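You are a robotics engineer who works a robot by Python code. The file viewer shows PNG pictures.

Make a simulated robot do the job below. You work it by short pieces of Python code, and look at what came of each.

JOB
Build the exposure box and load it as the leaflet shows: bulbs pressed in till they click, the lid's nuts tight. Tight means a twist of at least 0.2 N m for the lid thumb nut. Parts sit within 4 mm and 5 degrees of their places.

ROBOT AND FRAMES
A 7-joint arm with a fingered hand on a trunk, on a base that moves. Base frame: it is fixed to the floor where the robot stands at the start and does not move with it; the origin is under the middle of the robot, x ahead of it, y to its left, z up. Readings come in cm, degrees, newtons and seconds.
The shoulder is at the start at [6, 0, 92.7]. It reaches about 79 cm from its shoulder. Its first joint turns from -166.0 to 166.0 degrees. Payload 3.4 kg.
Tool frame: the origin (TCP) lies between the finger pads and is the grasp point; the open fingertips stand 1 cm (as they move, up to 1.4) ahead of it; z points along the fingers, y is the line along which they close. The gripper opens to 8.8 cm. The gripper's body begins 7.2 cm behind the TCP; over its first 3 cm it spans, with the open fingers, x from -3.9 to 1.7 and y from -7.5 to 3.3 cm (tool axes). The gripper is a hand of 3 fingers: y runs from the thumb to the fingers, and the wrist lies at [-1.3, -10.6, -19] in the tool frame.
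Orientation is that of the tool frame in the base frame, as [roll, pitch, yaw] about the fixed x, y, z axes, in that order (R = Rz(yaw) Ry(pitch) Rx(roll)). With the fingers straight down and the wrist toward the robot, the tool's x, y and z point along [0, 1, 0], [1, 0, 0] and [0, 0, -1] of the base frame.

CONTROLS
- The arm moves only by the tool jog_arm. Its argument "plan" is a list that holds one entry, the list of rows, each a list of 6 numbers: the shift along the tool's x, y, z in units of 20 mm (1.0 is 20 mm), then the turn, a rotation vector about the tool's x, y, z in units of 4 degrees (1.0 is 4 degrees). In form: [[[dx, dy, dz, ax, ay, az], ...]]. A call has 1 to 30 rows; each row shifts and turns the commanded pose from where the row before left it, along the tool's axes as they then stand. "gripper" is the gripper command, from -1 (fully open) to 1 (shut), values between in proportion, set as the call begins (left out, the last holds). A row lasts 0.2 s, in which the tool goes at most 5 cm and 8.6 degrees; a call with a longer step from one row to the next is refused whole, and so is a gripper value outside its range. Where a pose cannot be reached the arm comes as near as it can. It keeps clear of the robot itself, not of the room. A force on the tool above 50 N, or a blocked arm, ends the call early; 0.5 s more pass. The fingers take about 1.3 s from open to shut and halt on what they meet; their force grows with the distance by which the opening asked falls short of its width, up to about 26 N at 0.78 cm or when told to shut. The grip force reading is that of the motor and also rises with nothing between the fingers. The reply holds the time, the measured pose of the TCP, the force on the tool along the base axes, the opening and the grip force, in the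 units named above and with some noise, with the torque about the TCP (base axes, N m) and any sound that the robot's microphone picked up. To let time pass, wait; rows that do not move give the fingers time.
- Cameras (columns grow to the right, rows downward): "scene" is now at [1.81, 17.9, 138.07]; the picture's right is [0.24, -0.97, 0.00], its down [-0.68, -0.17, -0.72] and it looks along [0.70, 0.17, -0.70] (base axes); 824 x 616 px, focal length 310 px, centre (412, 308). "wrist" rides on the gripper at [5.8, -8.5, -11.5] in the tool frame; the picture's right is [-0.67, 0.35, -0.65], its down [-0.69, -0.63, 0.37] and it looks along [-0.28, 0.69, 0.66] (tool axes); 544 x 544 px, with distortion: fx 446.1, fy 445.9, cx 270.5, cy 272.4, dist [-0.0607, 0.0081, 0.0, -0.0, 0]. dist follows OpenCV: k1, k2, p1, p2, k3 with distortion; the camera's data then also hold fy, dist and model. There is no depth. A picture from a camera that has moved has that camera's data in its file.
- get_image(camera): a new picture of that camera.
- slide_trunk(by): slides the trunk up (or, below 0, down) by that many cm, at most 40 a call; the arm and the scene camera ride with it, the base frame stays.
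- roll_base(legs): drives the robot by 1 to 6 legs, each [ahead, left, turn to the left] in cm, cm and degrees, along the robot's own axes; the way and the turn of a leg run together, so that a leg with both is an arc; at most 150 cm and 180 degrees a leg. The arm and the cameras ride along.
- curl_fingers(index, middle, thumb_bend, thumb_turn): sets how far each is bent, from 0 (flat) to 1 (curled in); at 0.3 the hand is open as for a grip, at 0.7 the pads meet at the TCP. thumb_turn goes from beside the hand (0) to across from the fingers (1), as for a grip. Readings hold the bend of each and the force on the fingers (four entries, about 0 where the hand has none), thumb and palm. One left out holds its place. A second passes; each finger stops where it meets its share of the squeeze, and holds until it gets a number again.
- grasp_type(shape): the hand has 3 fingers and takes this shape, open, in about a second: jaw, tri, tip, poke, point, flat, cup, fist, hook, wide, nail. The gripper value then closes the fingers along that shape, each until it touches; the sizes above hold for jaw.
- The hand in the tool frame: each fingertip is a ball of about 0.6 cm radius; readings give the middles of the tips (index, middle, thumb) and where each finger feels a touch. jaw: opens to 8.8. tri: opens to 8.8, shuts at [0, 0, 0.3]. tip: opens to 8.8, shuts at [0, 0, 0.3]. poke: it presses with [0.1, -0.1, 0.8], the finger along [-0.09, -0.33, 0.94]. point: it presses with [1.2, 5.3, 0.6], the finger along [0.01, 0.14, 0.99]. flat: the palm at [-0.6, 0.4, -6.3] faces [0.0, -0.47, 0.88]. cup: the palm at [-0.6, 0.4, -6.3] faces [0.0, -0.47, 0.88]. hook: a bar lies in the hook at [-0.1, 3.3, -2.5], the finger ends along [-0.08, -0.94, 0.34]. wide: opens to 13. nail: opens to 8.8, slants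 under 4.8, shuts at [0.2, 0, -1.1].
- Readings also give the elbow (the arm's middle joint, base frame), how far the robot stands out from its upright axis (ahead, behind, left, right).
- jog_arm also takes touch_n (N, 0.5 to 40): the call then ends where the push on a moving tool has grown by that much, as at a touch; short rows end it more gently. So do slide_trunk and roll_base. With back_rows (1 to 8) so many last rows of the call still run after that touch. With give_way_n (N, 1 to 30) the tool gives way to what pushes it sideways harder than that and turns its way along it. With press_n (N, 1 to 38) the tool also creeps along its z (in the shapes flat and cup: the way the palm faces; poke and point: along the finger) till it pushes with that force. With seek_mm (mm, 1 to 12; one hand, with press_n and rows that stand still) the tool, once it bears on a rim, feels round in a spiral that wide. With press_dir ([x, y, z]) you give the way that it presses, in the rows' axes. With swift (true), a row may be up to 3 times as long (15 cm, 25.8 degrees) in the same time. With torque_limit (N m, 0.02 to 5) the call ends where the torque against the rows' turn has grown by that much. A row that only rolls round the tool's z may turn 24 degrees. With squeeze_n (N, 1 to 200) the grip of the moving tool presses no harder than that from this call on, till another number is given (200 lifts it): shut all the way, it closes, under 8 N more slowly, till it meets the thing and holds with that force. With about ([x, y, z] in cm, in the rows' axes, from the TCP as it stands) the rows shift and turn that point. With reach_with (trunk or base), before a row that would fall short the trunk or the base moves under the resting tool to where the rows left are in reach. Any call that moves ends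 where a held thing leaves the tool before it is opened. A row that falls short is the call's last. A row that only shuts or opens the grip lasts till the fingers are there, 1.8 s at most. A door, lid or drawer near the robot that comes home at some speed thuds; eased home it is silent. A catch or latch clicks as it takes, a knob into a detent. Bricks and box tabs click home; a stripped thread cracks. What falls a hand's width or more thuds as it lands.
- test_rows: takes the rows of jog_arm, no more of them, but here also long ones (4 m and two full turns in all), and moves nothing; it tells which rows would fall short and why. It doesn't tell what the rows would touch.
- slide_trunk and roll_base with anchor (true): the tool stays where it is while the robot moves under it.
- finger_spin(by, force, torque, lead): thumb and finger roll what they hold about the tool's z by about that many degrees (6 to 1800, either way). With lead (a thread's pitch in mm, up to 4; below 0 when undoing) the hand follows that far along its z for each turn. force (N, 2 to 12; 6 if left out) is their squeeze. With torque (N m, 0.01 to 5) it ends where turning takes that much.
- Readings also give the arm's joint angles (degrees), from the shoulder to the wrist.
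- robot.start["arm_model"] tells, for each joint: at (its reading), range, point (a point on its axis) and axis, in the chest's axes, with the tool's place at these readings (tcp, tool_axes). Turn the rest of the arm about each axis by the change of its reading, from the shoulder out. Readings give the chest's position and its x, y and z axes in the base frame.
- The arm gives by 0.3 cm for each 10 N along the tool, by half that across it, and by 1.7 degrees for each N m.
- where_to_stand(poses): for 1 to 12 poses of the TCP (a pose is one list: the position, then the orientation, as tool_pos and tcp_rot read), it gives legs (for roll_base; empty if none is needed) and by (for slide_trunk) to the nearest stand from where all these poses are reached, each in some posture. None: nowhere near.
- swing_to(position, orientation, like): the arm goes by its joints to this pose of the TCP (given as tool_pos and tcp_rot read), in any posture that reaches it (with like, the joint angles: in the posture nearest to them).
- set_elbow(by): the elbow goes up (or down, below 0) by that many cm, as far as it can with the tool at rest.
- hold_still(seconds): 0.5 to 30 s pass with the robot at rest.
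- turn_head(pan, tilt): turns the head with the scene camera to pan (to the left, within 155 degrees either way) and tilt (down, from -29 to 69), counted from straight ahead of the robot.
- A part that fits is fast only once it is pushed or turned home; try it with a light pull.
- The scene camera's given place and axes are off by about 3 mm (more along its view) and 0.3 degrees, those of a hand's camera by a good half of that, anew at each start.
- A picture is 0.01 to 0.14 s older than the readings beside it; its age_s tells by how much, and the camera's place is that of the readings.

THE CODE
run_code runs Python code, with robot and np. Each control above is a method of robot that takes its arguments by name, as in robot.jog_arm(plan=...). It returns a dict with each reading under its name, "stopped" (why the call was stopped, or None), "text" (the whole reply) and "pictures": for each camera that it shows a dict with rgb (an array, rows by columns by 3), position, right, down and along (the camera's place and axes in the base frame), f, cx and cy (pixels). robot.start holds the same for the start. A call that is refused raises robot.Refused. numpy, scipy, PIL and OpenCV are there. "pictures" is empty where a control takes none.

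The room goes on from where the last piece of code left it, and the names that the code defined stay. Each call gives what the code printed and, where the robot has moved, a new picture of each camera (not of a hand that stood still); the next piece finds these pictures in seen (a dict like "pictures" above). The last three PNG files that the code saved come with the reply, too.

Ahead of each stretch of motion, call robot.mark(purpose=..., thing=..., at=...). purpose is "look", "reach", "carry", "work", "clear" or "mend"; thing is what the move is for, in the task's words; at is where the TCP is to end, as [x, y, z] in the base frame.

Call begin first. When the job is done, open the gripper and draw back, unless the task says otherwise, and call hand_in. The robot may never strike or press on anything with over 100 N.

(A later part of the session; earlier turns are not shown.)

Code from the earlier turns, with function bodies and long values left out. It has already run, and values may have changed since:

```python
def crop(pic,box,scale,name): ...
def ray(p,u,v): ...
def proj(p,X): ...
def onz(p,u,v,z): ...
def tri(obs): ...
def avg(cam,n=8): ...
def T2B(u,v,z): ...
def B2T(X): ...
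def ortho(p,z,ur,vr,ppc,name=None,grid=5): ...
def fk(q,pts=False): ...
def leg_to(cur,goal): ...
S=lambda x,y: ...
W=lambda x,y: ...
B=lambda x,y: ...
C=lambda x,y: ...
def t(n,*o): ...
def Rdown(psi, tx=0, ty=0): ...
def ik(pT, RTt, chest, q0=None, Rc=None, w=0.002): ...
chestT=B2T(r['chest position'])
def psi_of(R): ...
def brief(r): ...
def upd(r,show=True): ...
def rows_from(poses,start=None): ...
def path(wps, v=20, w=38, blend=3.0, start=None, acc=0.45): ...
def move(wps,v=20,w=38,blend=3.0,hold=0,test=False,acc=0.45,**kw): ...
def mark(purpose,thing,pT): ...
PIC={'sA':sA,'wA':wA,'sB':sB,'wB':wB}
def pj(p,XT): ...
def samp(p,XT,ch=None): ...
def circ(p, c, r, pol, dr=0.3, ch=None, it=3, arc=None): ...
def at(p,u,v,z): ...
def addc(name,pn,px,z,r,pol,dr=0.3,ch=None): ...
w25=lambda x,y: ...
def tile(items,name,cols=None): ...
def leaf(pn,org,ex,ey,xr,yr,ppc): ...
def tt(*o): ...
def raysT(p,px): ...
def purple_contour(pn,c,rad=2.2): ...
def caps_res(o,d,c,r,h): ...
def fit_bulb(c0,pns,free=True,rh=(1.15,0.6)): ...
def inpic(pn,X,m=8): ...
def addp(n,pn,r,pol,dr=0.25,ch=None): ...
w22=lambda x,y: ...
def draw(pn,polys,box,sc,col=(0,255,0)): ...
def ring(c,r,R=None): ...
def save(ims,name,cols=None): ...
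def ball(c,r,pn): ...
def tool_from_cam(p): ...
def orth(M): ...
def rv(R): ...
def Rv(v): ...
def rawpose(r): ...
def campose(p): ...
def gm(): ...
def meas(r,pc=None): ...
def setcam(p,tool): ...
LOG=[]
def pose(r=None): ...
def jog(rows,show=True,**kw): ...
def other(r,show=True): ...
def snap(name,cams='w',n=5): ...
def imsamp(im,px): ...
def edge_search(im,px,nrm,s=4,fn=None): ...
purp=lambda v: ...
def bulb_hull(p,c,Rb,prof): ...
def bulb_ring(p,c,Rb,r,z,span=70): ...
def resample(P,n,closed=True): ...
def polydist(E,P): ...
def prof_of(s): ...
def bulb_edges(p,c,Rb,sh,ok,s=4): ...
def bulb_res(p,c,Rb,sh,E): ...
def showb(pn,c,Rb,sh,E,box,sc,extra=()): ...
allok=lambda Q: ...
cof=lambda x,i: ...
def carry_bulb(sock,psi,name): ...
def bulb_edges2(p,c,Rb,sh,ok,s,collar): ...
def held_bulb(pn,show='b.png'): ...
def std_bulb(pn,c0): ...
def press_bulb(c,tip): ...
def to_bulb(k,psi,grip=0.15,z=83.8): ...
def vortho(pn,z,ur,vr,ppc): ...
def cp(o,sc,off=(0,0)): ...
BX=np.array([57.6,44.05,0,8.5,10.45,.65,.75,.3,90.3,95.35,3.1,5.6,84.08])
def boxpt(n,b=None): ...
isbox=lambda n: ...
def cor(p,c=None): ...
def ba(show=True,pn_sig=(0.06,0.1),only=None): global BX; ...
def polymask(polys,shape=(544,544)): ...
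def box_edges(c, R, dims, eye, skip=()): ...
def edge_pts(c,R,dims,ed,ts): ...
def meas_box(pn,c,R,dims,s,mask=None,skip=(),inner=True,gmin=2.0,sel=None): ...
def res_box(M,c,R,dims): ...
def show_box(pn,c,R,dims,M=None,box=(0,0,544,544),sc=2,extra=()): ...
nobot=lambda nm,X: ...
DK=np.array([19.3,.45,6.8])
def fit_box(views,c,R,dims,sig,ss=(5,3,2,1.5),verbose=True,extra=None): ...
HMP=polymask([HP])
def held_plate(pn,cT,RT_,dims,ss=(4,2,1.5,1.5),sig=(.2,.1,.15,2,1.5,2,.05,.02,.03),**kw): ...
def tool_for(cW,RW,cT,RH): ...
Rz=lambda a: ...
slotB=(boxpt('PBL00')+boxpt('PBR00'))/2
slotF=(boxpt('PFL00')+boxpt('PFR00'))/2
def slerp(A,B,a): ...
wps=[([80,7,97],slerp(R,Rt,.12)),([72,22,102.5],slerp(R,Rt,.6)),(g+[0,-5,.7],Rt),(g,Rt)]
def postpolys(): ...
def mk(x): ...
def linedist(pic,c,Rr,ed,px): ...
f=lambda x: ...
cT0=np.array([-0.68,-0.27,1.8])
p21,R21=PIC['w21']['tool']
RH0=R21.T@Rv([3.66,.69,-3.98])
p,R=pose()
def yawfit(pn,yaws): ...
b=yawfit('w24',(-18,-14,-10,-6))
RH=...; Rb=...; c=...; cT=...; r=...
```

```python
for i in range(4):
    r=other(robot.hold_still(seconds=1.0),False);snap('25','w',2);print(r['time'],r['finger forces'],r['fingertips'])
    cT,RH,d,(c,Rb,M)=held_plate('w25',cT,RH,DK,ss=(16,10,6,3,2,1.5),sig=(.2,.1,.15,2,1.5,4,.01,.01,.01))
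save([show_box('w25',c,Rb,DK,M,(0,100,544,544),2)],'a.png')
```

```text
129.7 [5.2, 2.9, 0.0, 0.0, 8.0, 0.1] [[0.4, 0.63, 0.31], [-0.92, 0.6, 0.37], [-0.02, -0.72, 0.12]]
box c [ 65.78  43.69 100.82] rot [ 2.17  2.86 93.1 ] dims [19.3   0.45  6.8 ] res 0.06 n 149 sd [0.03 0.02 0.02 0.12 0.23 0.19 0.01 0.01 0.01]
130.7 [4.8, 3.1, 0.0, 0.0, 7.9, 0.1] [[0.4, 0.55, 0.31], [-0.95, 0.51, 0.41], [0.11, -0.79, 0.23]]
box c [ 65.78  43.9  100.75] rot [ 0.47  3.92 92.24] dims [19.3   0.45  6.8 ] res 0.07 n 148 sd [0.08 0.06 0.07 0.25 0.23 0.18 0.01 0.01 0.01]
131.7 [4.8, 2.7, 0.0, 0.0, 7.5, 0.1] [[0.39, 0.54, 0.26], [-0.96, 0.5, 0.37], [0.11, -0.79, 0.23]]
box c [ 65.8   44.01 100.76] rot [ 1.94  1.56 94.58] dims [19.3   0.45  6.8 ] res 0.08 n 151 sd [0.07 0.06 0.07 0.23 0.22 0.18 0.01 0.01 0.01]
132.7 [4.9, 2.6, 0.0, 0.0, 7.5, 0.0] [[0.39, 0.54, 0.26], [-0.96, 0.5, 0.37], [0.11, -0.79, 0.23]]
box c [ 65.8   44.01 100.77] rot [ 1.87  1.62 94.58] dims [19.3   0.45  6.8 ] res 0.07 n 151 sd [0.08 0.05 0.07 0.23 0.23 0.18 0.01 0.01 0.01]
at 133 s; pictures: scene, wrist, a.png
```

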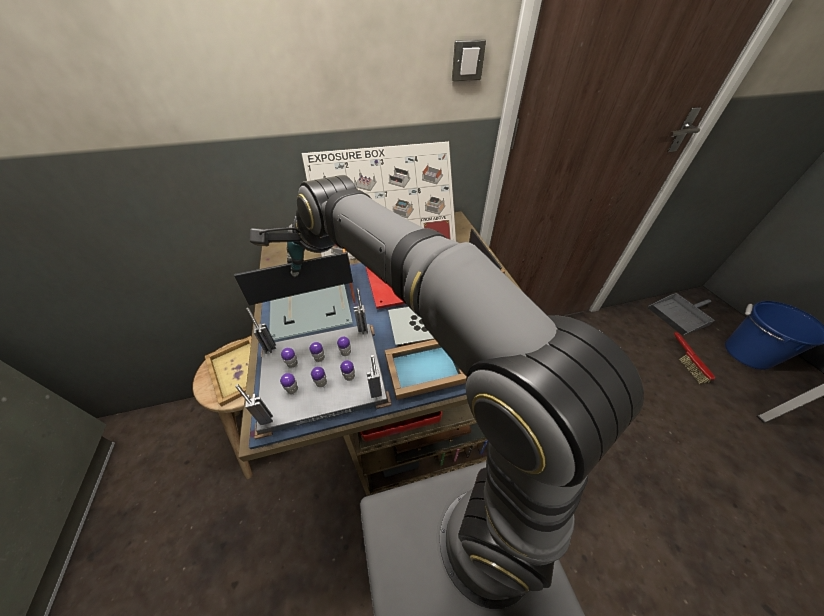

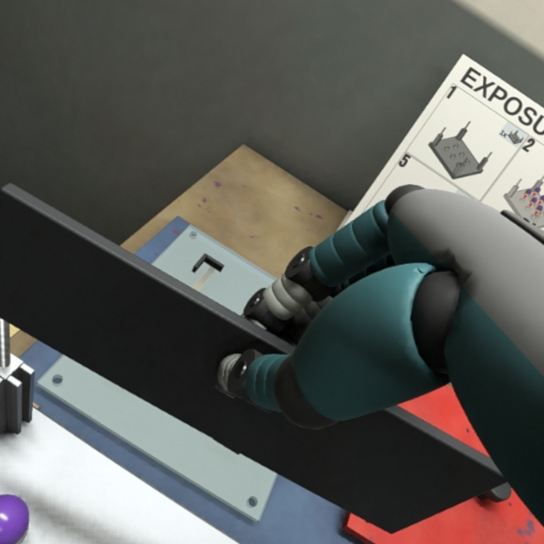

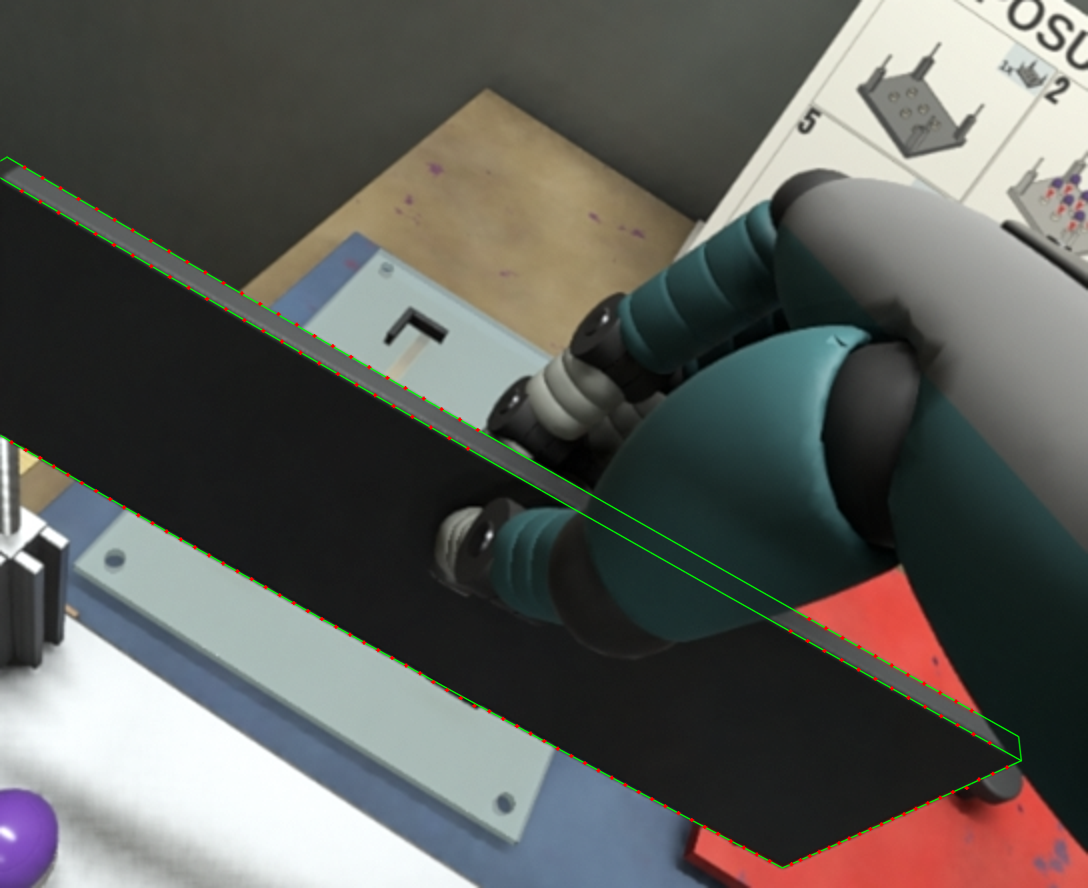

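```python
snap('25','ws')
p,R=pose()
c,Rb,d,M=fit_box([('w25',dict(mask=HMP,inner=True)),('s25',dict(sel=lambda n,X:(abs(X[:,1]-44)>3)|(X[:,2]<98)))],c,Rb,DK,[.3,.1,.1,2,2,2,.01,.01,.01],ss=(2,1.5))
cT=R.T@(c-p);RH=R.T@Rb
RW=Rz(90+BX[2])
g,Rt=tool_for(slotB+[0,0,0.7+3.4],RW,cT,RH);print(g,psi_of(Rt))
mark('carry','long wall',g)
move([(g+[0,0,5.4],Rt),(g,Rt)],v=6,w=12,blend=.5)
snap('26','ws')
cT,RH,d,(c,Rb,M)=held_plate('w26',cT,RH,DK,ss=(8,5,3,2,1.5),sig=(.1,.1,.15,2,1.5,3,.01,.01,.01))
save([show_box('w26',c,Rb,d,M,(0,100,544,544),2.4,postpolys())],'a.png')
save([show_box('s26',c,Rb,d,None,(240,270,380,380),8,postpolys())],'b.png')
```

```text
box c [ 65.9   43.88 100.62] rot [ 2.25  1.9  94.64] dims [19.3   0.46  6.8 ] res 0.12 n 326 sd [0.03 0.02 0.03 0.13 0.18 0.15 0.01 0.01 0.01]
[66.2  44.11 96.31] -1.152439225027452
t=135.1 p=[66.17 44.05 96.47] psi=-1.2 z=[0.111, 0.345, -0.932] F=[-0.1  0.1 -1.2] T=[-0.    0.03 -0.01] w=0.09 gf=7.7 ff=[4.7, 3.1, 0.0, 0.0, 7.9, 0.0] q=[-49, 1, -24, 107, -7, 25, 38]  
   touch: [[0.54, 0.15, 0.3], [-0.95, 0.08, 0.32], [-0.04, -0.48, 0.29]] | joints allow a turn about the tool's z of: [110.0, 0.0]
   est [66.19 44.08 96.35] psi -1.13 innov [-0.02 -0.1   0.14] [-0.09 -0.06 -0.1 ]
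box c [66.   44.03 94.16] rot [ 0.64 -0.66 90.05] dims [19.3   0.45  6.8 ] res 0.08 n 153 sd [0.07 0.05 0.06 0.21 0.21 0.18 0.01 0.01 0.01]
at 135 s; pictures: scene, wrist, a.png, b.png
```

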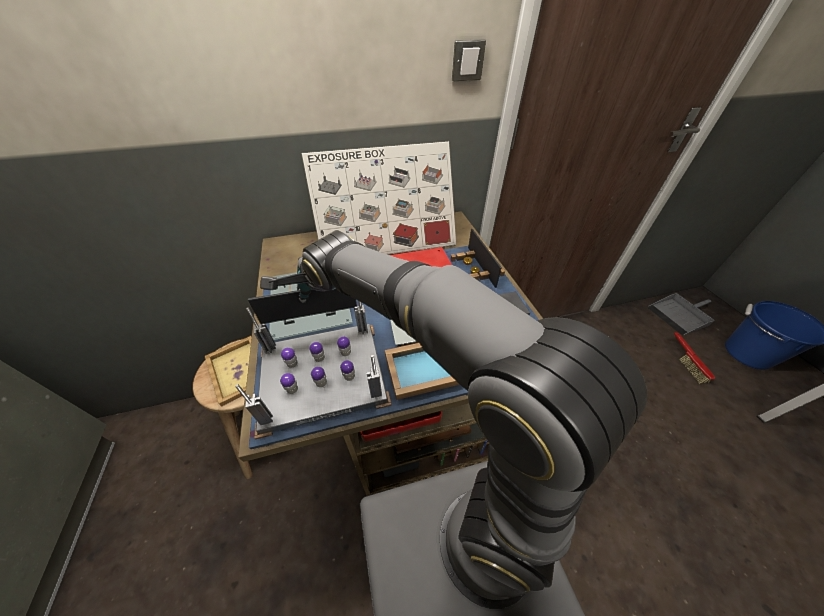

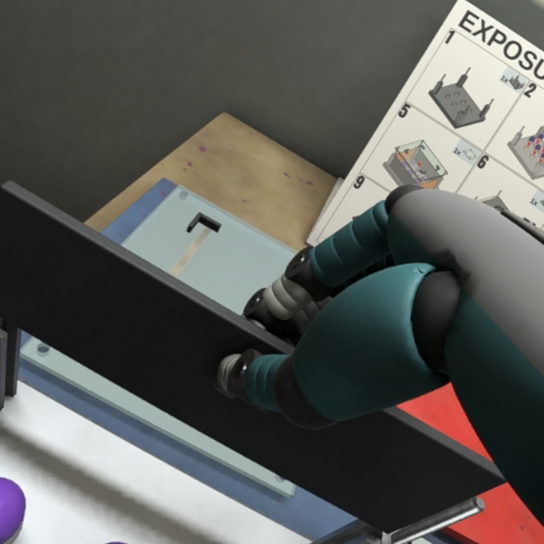

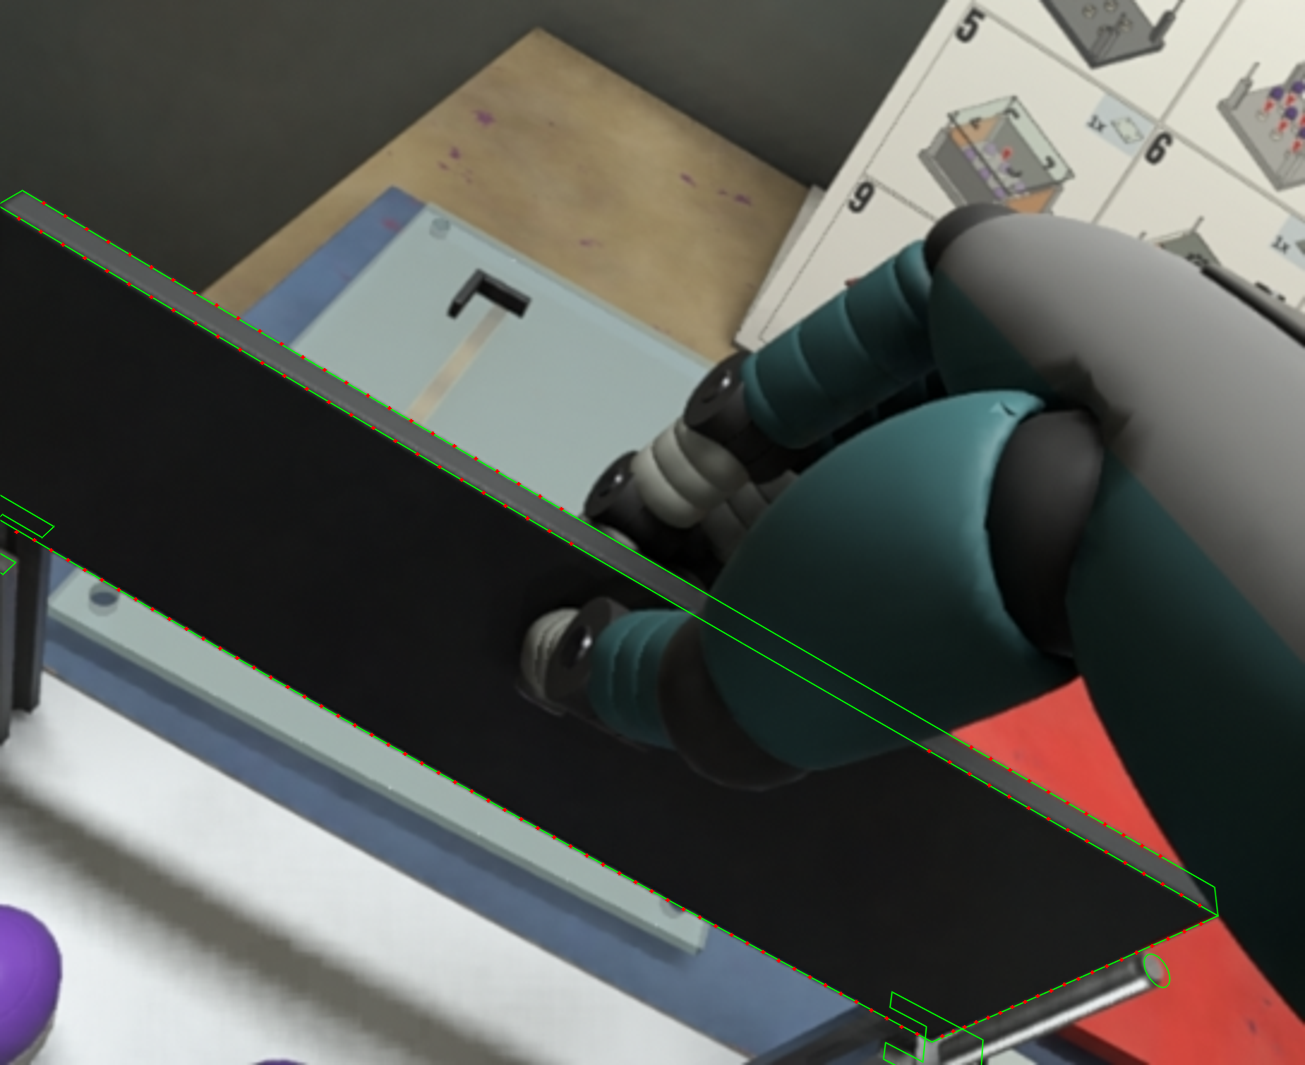

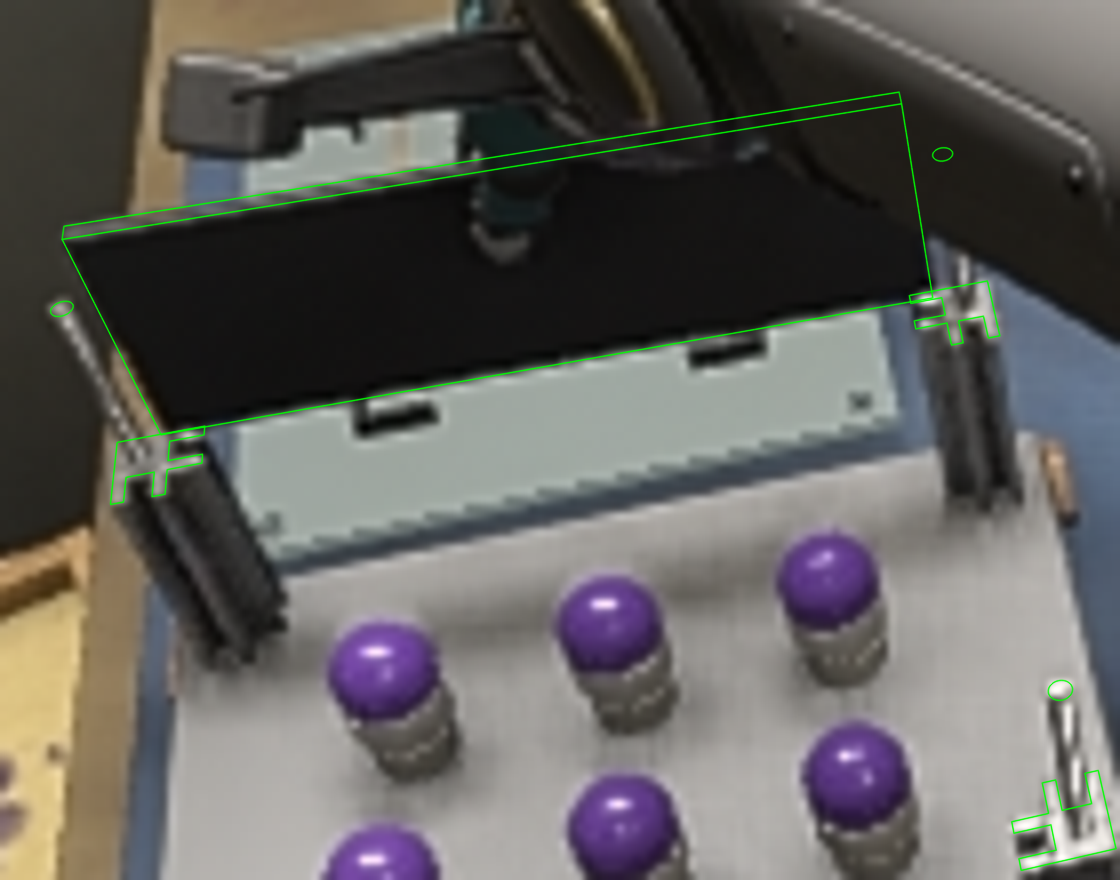

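```python
def lower(p1,R1,step=0.4,**kw):
    p,R=pose();n=max(int(np.ceil(np.linalg.norm(p1-p)/step)),1)
    return jog(rows_from([(p+(p1-p)*k/n,slerp(R,R1,k/n)) for k in range(1,n+1)]),**kw)
g,Rt=tool_for(slotB+[0,0,-0.8+3.4],RW,cT,RH)
mark('carry','long wall',g-[0,0,6.2])
p,R=pose()
rows=rows_from([(np.r_[g[:2],p[2]-0.35],Rt)]+[(g+[0,0,z],Rt) for z in (0.9,0.7,0.5,0.25,0)]+[(g-[0,0,z],Rt) for z in np.arange(.5,6.6,.5)])
r=jog(rows,touch_n=3)
snap('27','ws')
```

```text
t=137.1 p=[66.17 44.01 95.15] psi=-1.0 z=[0.109, 0.339, -0.934] F=[ 0.  -1.1  0.8] T=[-0.03  0.01 -0.03] w=0.07 gf=7.9 ff=[5.0, 3.1, 0.1, 0.0, 8.2, 0.0] q=[-49, 2, -24, 108, -7, 24, 38] 
   STOP: stopped in row 7: the force on the tool changed by as much as was asked; the commanded pose now lies on the row's line, as far along as the tool got 
   touch: [[0.54, 0.07, 0.29], [-0.84, 0.13, 0.25], [0.03, -0.34, 0.25]] | joints allow a turn about the tool's z of: [110.0, 0.0] | stopped in row 7: the force on the tool changed by as much as was asked; the commanded pose now lies on the row's line, as far along as the tool got
   est [66.15 44.01 95.2 ] psi -0.97 innov [-0.07 -0.09  6.91] [ 0.09  0.36 -0.2 ]
at 137 s; pictures: scene, wrist
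```

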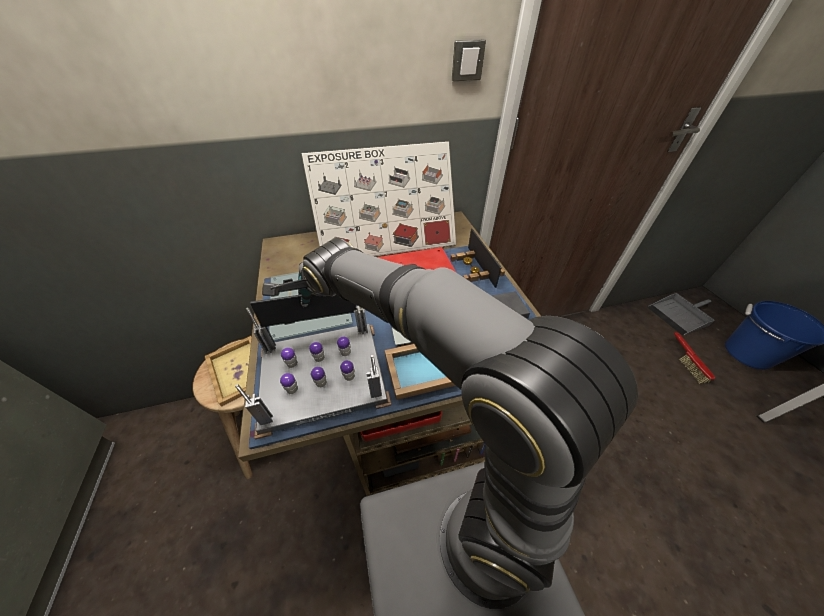

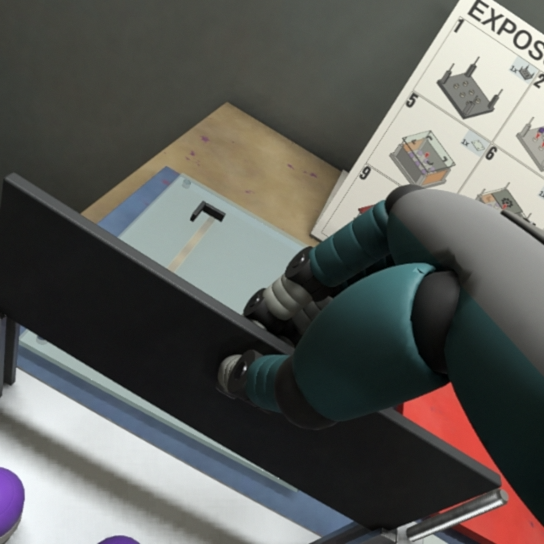

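```python
cT2,RH2,d,(c,Rb,M)=held_plate('w27',cT,RH,DK,ss=(10,6,3,2,1.5),sig=(.1,.1,.15,2,2,2,.01,.01,.01))
def corners(c,Rb,d): return [c+Rb@[s*d[0]/2,0,-d[2]/2] for s in (1,-1)]
print(corners(c,Rb,DK),boxpt('PBL0B'),boxpt('PBR0B'))
def gam(im,g=.55): return (255*(im/255.)**g).astype(np.uint8)
save([gam(draw('w27',postpolys(),(0,270,70,400),6)),gam(draw('w27',postpolys(),(330,470,440,544),8)),gam(draw('s27',[],(245,295,285,345),12)),gam(draw('s27',[],(340,290,380,340),12))],'a.png',2)
```

```text
box c [65.95 43.98 93.02] rot [ 2.36 -2.05 90.28] dims [19.3   0.45  6.8 ] res 0.07 n 156 sd [0.07 0.05 0.06 0.21 0.21 0.17 0.01 0.01 0.01]
[array([65.89, 53.78, 90.09]), array([65.99, 34.51, 89.15])] [66.05 53.86 90.01] [66.02 34.19 90.01]
at 137 s; pictures: a.png
```

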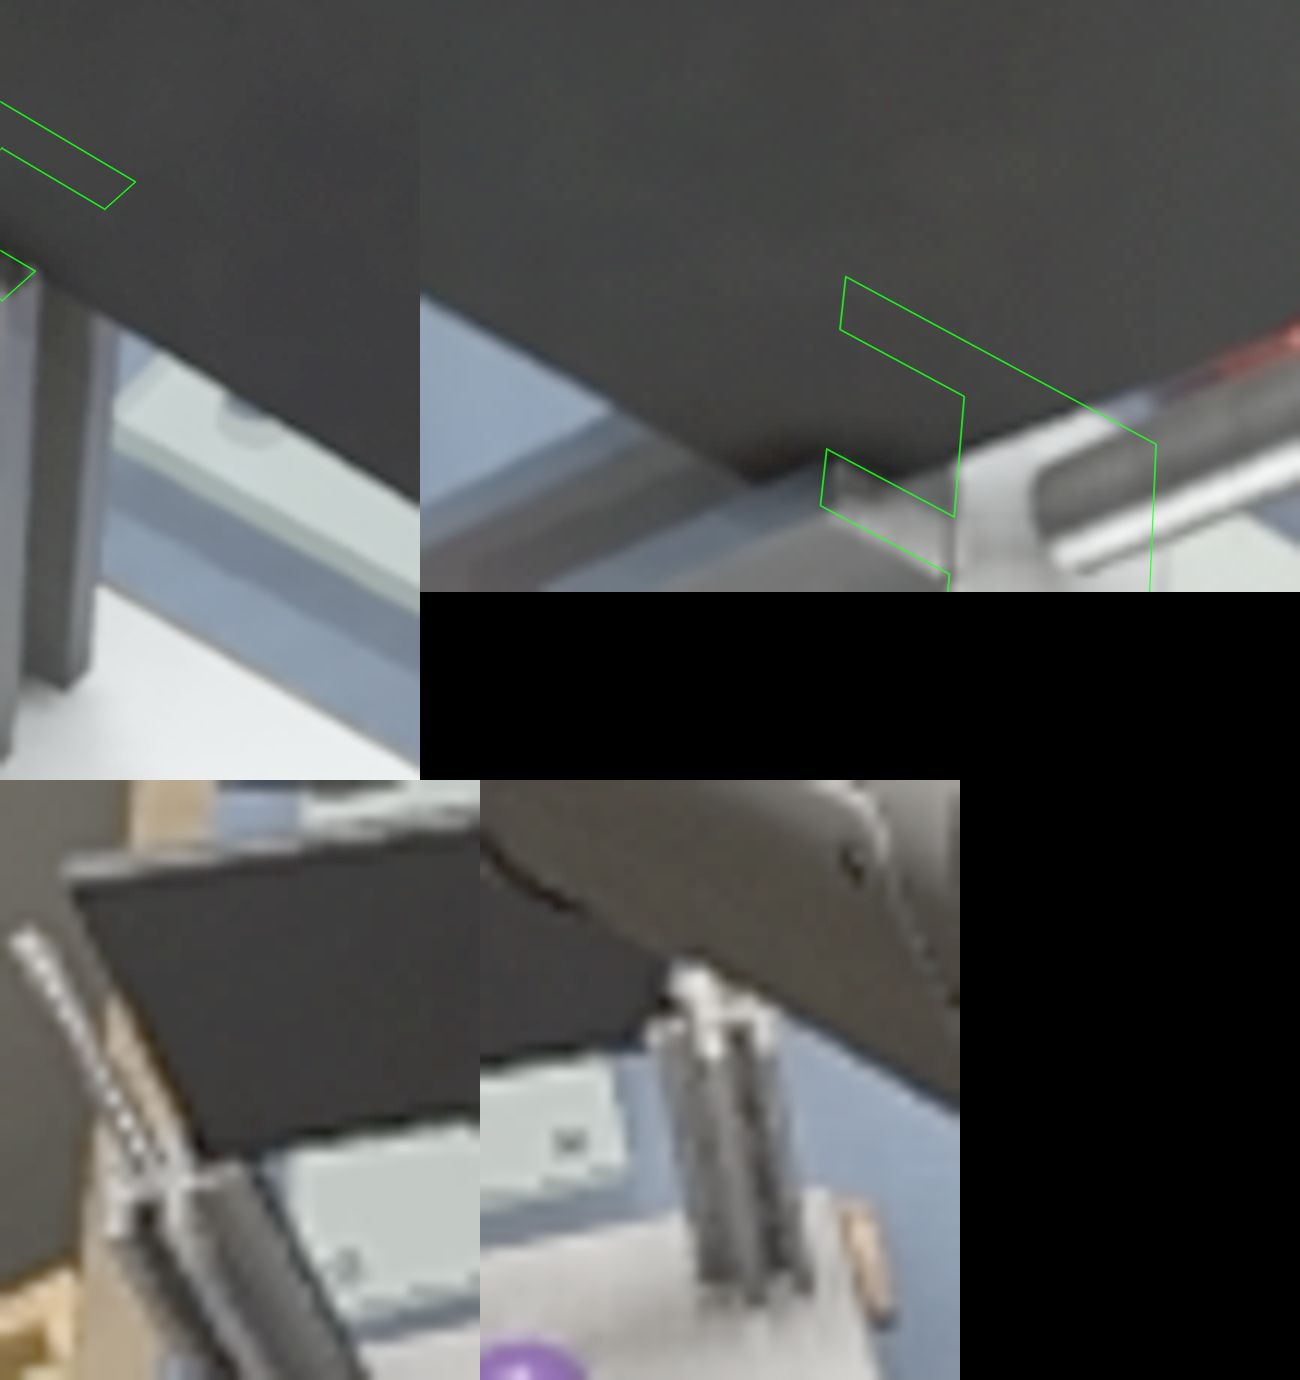

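```python
cT,RH=cT2,RH2;p,R=pose()
Rw1=Rz(-0.65)@Rb
g1,Rt1=tool_for(c+[0.1,-0.1,0.12],Rw1,cT,RH)
g,Rt=tool_for(slotB+[0.03,0,-0.85+3.4],Rz(89.75),cT,RH)
mark('carry','long wall',g-[0,0,6.2])
rows=rows_from([((p+g1)/2,slerp(R,Rt1,.5)),(g1,Rt1)]+[(g1+(g-g1)*a,slerp(Rt1,Rt,a)) for a in (.25,.5,.75,1)]+[(g-[0,0,z],Rt) for z in np.arange(.5,6.6,.5)])
r=jog(rows,touch_n=3)
snap('28','ws')
cT2,RH2,d,(c,Rb,M)=held_plate('w28',cT,RH,DK,ss=(10,6,3,2,1.5),sig=(.1,.1,.15,2,2,2,.01,.01,.01));print(corners(c,Rb,DK))
```

```text
t=141.6 p=[66.4  44.18 88.6 ] psi=-1.6 z=[0.121, 0.288, -0.95] F=[-1.5 -0.4 -0.3] T=[0.02 0.01 0.  ] w=0.16 gf=7.6 ff=[4.7, 3.4, 0.0, 0.1, 9.0, 0.1] q=[-51, 8, -24, 114, -19, 14, 50] 
   STOP: stopped in row 19: the force on the tool changed by as much as was asked; the commanded pose now lies on the row's line, as far along as the tool got 
   touch: [[0.47, 0.09, 0.34], [-0.88, 0.08, 0.3], [-0.08, -0.39, 0.28]] | joints allow a turn about the tool's z of: [130.0, 0.0] | stopped in row 19: the force on the tool changed by as much as was asked; the commanded pose now lies on the row's line, as far along as the tool got
   est [66.34 44.12 88.61] psi -1.57 innov [ 0.08 -0.04  0.37] [-0.28 -0.2   0.29]
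box c [66.14 44.06 86.4 ] rot [ 0.57  0.12 90.01] dims [19.3   0.45  6.8 ] res 0.14 n 154 sd [0.07 0.05 0.06 0.21 0.23 0.2  0.01 0.01 0.01]
[array([66.11, 53.72, 83.05]), array([66.11, 34.42, 82.95])]
at 142 s; pictures: scene, wrist
```

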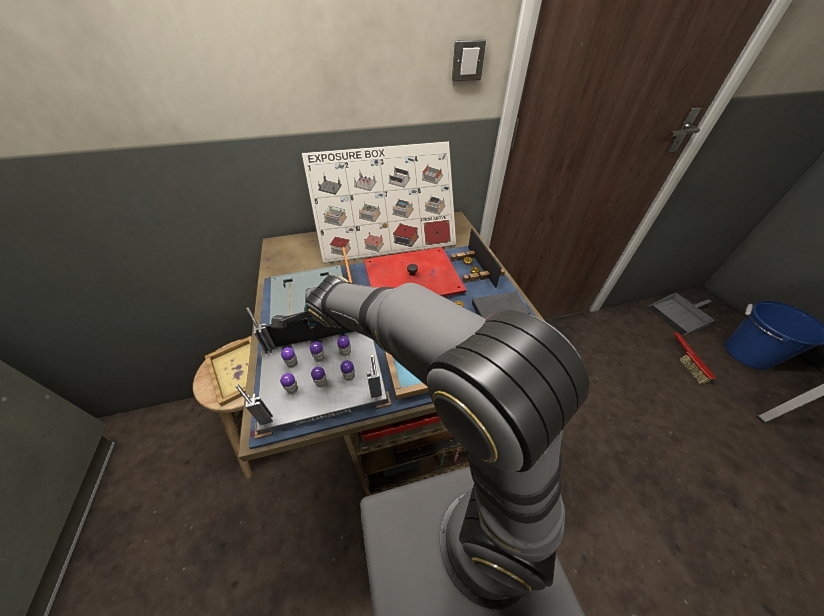

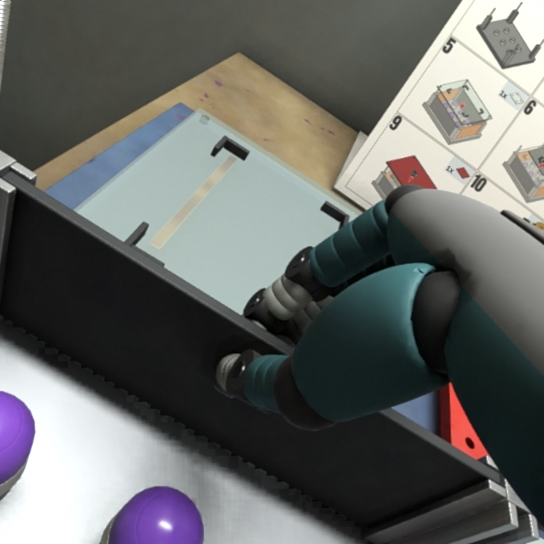

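```python
c2,R2,d2,M2=fit_box([('w19',dict(sel=lambda n,X:X[:,0]>83,inner=True)),('w3',dict(sel=lambda n,X:X[:,2]>87)),('w8',dict(sel=lambda n,X:X[:,2]>86)),('w10',dict(sel=lambda n,X:(X[:,2]>86)|(X[:,0]<75)))],[82.8,-3.45,84.45],np.eye(3),DK,[.3,.2,.2,2,.3,1,.03,.01,.03],ss=(3,2,1.5))
Rg=Rdown(-90.3,0,20);G=np.array([c2[0],c2[1]-0.03,86.5]);pre=G-4*Rg[:,2]
p,R0=pose()
wps=[(p+[0,-1,6],R0),([68,39,98.5],slerp(R0,Rg,.12)),([76,14,97],slerp(R0,Rg,.75)),(pre,Rg)]
move(wps,test=True);print(ik(G,Rg,np.r_[chestT[:2],92.6]))
mark('clear','long wall',p+[0,-1,6]);jog([[0]*6]*2,gripper=0.4,show=False)
mark('reach','long wall',G)
move(wps,v=22,w=40,blend=3)
snap('29','ws')
c2,R2,d2,M2=fit_box([('w29',dict(inner=True))],c2,R2,DK,[.2,.2,.05,2,.2,1,.01,.01,.01],ss=(6,3,2,1.5))
save([show_box('w29',c2,R2,d2,M2[0],(0,130,544,544),2)],'a.png')
```

```text
box c [82.82 -3.52 84.44] rot [ 0.33  0.15 -0.51] dims [19.31  0.46  6.81] res 0.15 n 490 sd [0.02 0.02 0.02 0.19 0.08 0.08 0.03 0.01 0.03]
18 every row is in reach
fingertips at the last pose, as now bent (base frame): [[80.3, 17.6, 90.3], [79.0, 17.3, 89.8], [79.5, 18.7, 90.2]]
(array([  4.4 ,  57.41, -28.37,  42.59,  -9.1 ,  55.7 ,  85.75]), np.float64(0.0020772791495034886))
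t=147.9 p=[81.48 -3.53 90.42] psi=-90.1 z=[0.344, -0.003, -0.939] F=[-0.1 -0.2  0.3] T=[-0.02 -0.03  0.  ] w=2.53 gf=0.0 ff=[0.0, 0.0, 0.0, 0.1, 0.1, 0.0] q=[2, 53, -33, 46, -5, 57, 82]  
   joints allow a turn about the tool's z of: [10.0, -120.0]
   est [81.47 -3.61 90.38] psi -90.11 innov [ 0.02 -0.08  0.14] [-0.13  0.15 -0.28]
box c [82.72 -3.49 84.45] rot [ 0.38  0.11 -0.18] dims [19.3   0.46  6.8 ] res 0.17 n 141 sd [0.04 0.02 0.05 0.12 0.18 0.11 0.01 0.01 0.01]
at 148 s; pictures: scene, wrist, a.png
```

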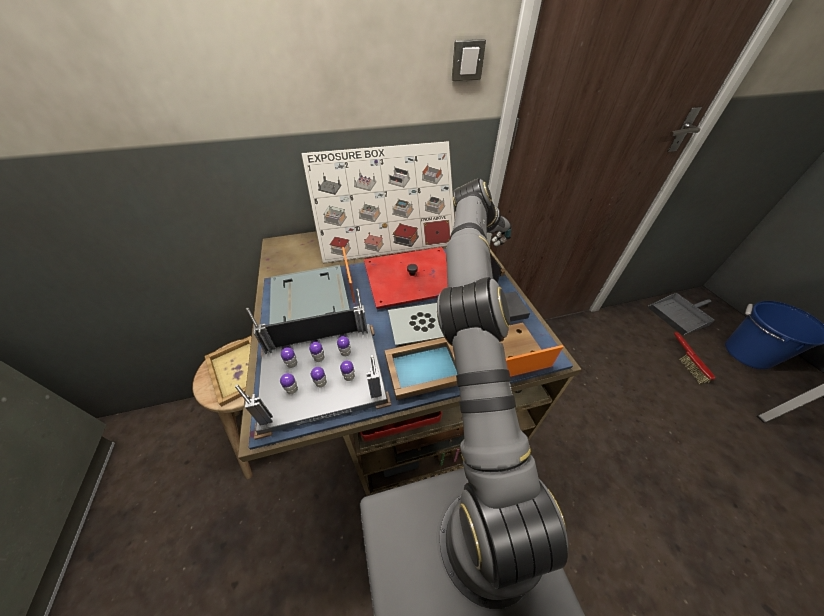

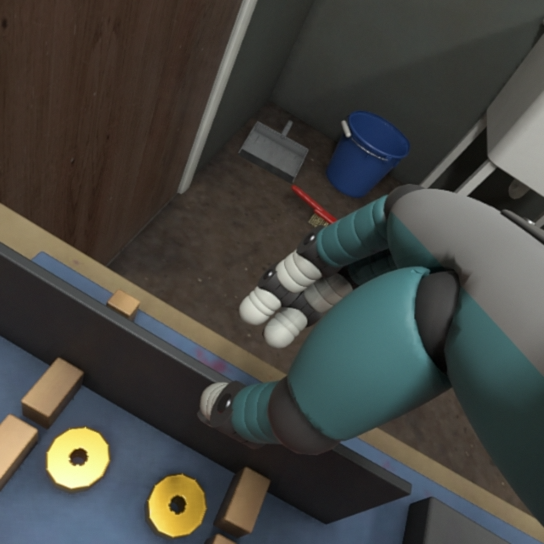

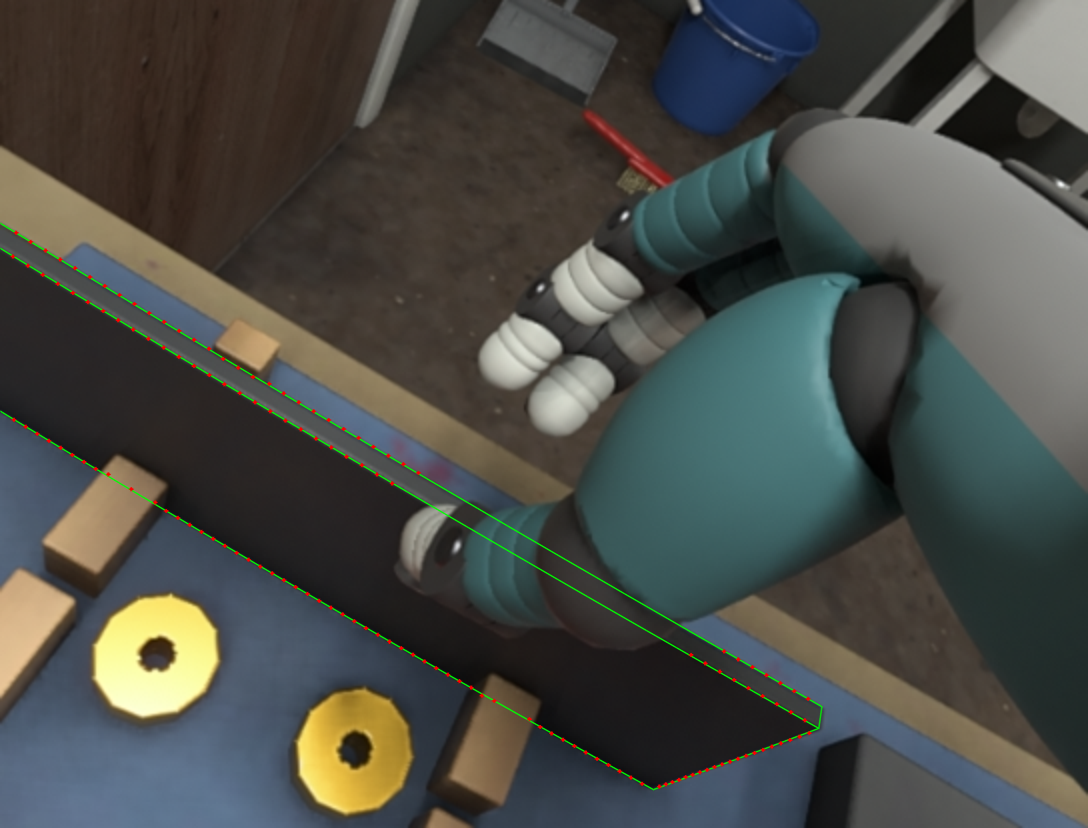

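```python
Rg=Rdown(-90.2,0,20);G=np.array([82.72,-3.58,86.5])
mark('reach','long wall',G)
move([(G,Rg)],v=9,show=False)
r=jog([[0]*6],gripper=1,squeeze_n=7.5);print(r['fingertips'])
p,R=pose();cT=R.T@(c2-p);RH=R.T@R2
g,Rt=tool_for(slotF+[0,0,6.8+3.4],Rz(90+BX[2]),cT,RH)
wps=[(p+[0,0,4.5],R),([77,3,97],slerp(R,Rt,.15)),([62,20,103],slerp(R,Rt,.62)),(g+[1,-5,.6],Rt),(g,Rt)]
move(wps,test=True)
mark('carry','long wall',g)
r=move(wps,v=18,w=34,blend=3);print(r['fingertips'])
snap('30','ws')
cT,RH,d,(c,Rb,M)=held_plate('w30',cT,RH,DK,ss=(16,10,6,3,2,1.5),sig=(.1,.15,.15,3,2,5,.01,.01,.01))
save([show_box('w30',c,Rb,d,M,(0,100,544,544),2.2,postpolys())],'a.png')
```

```text
t=151.0 p=[82.82 -3.39 86.52] psi=-90.0 z=[0.334, -0.002, -0.943] F=[-0.1 -0.3 -0.2] T=[-0.04  0.    0.02] w=0.20 gf=7.1 ff=[3.4, 4.0, 0.0, 0.1, 6.8, 0.0] q=[2, 58, -33, 43, -4, 56, 84]  
   mean force: [0.19, -0.57, 0.07] | touch: [[0.36, 0.13, 0.3], [-0.93, 0.18, 0.41], [-0.02, -0.39, 0.23]] | joints allow a turn about the tool's z of: [0.0, -120.0]
   est [82.73 -3.46 86.52] psi -90.17 innov [ 0.01  0.09 -0.01] [-0.01 -0.31 -0.12]
[[0.36, 0.5, 0.25], [-0.78, 0.54, 0.39], [0.04, -0.79, 0.22]]
19 every row is in reach
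fingertips at the last pose, as now bent (base frame): [[36.2, 56.0, 102.1], [36.6, 54.9, 101.6], [35.1, 55.3, 102.1]]
t=156.5 p=[ 49.19  44.33 102.32] psi=-0.3 z=[0.011, 0.34, -0.94] F=[-0.3  0.5 -1.9] T=[-0.03  0.03 -0.01] w=0.14 gf=7.9 ff=[4.0, 2.6, 0.1, 0.1, 6.6, 0.1] q=[-44, -28, 0, 120, -17, 49, 57]  
   touch: [[0.5, 0.25, 0.31], [-0.9, 0.16, 0.49], [-0.03, -0.33, 0.14]] | joints allow a turn about the tool's z of: [110.0, -190.0]
   est [ 49.11  44.25 102.31] psi -0.25 innov [0.13 0.23 0.04] [-0.21  0.06  0.14]
[[0.48, 0.58, 0.39], [-0.78, 0.54, 0.39], [0.04, -0.79, 0.22]]
box c [ 48.94  44.42 100.28] rot [ 3.64 -0.43 87.33] dims [19.3   0.45  6.8 ] res 0.12 n 177 sd [0.03 0.01 0.02 0.11 0.2  0.15 0.01 0.01 0.01]
at 156 s; pictures: scene, wrist, a.png
```

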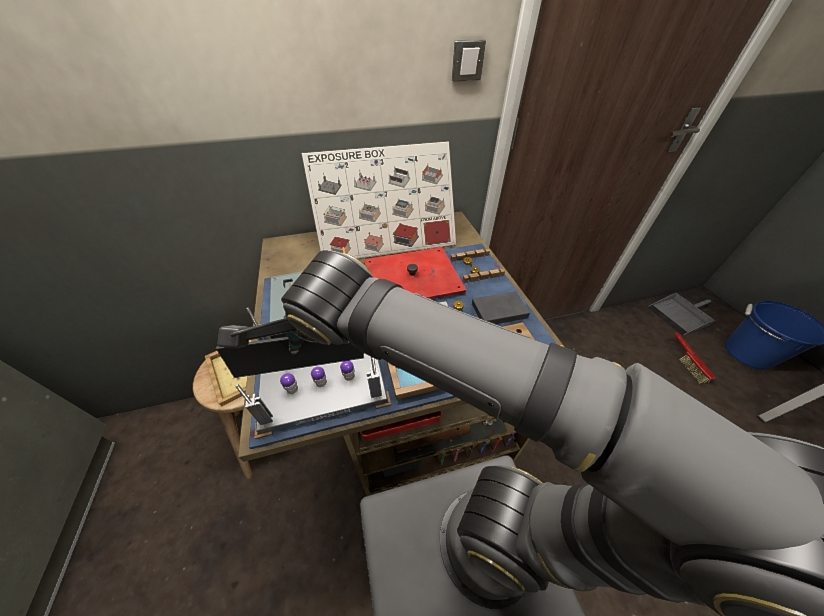

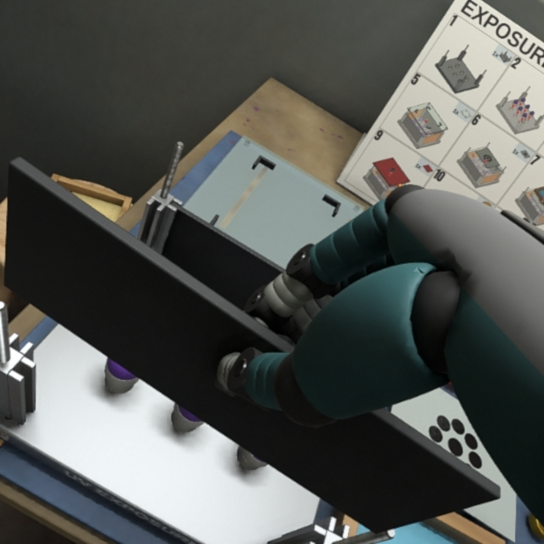

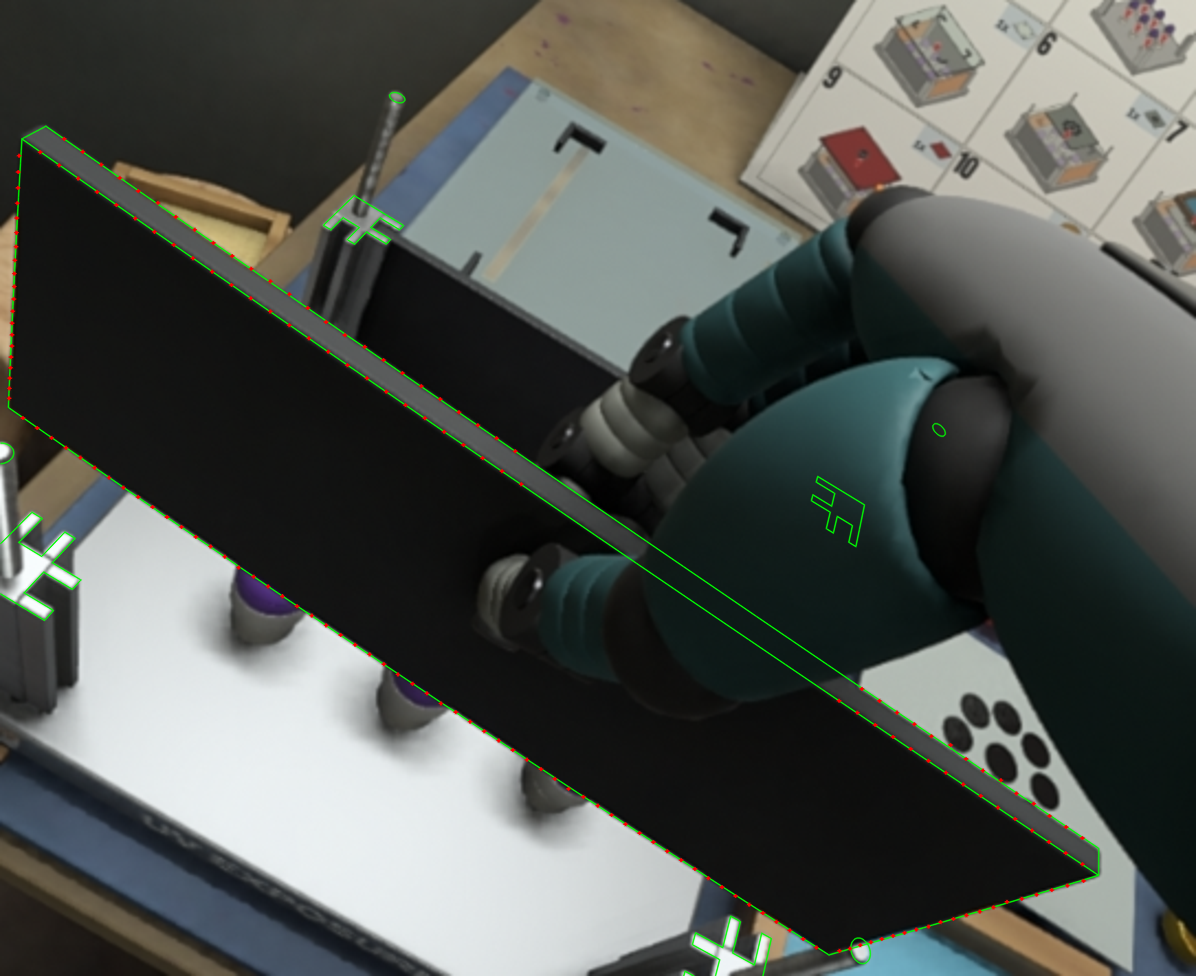

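```python
RW=Rz(90+BX[2])
g,Rt=tool_for(slotF+[0,0,0.6+3.4],RW,cT,RH)
mark('carry','long wall',g)
move([(g+[0,0,5.3],Rt),(g,Rt)],v=6,w=12,blend=.5)
snap('31','ws')
cT,RH,d,(c,Rb,M)=held_plate('w31',cT,RH,DK,ss=(8,5,3,2,1.5),sig=(.1,.1,.15,2,1.5,3,.01,.01,.01));print(corners(c,Rb,DK),boxpt('PFL0B'),boxpt('PFR0B'))
save([show_box('w31',c,Rb,d,M,(0,100,544,544),2.4,postpolys())],'a.png')
```

```text
t=158.8 p=[49.25 43.91 96.05] psi=2.5 z=[0.028, 0.299, -0.954] F=[ 0.2 -0.1 -0.6] T=[0.01 0.02 0.02] w=0.19 gf=7.9 ff=[4.3, 2.9, 0.1, 0.0, 7.0, 0.0] q=[-42, -28, 2, 132, -21, 38, 58]  
   touch: [[0.47, 0.21, 0.3], [-0.88, 0.09, 0.41], [-0.05, -0.35, 0.22]] | joints allow a turn about the tool's z of: [140.0, -240.0]
   est [49.19 43.93 96.06] psi 2.44 innov [ 0.08 -0.09  0.03] [ 0.05  0.09 -0.11]
box c [49.04 44.   94.03] rot [ 1.31  0.66 90.75] dims [19.3   0.45  6.8 ] res 0.07 n 167 sd [0.03 0.01 0.02 0.11 0.21 0.16 0.01 0.01 0.01]
[array([48.84, 53.67, 90.71]), array([49.1 , 34.38, 90.57])] [49.06 53.88 90.01] [49.03 34.21 90.01]
at 159 s; pictures: scene, wrist, a.png
```

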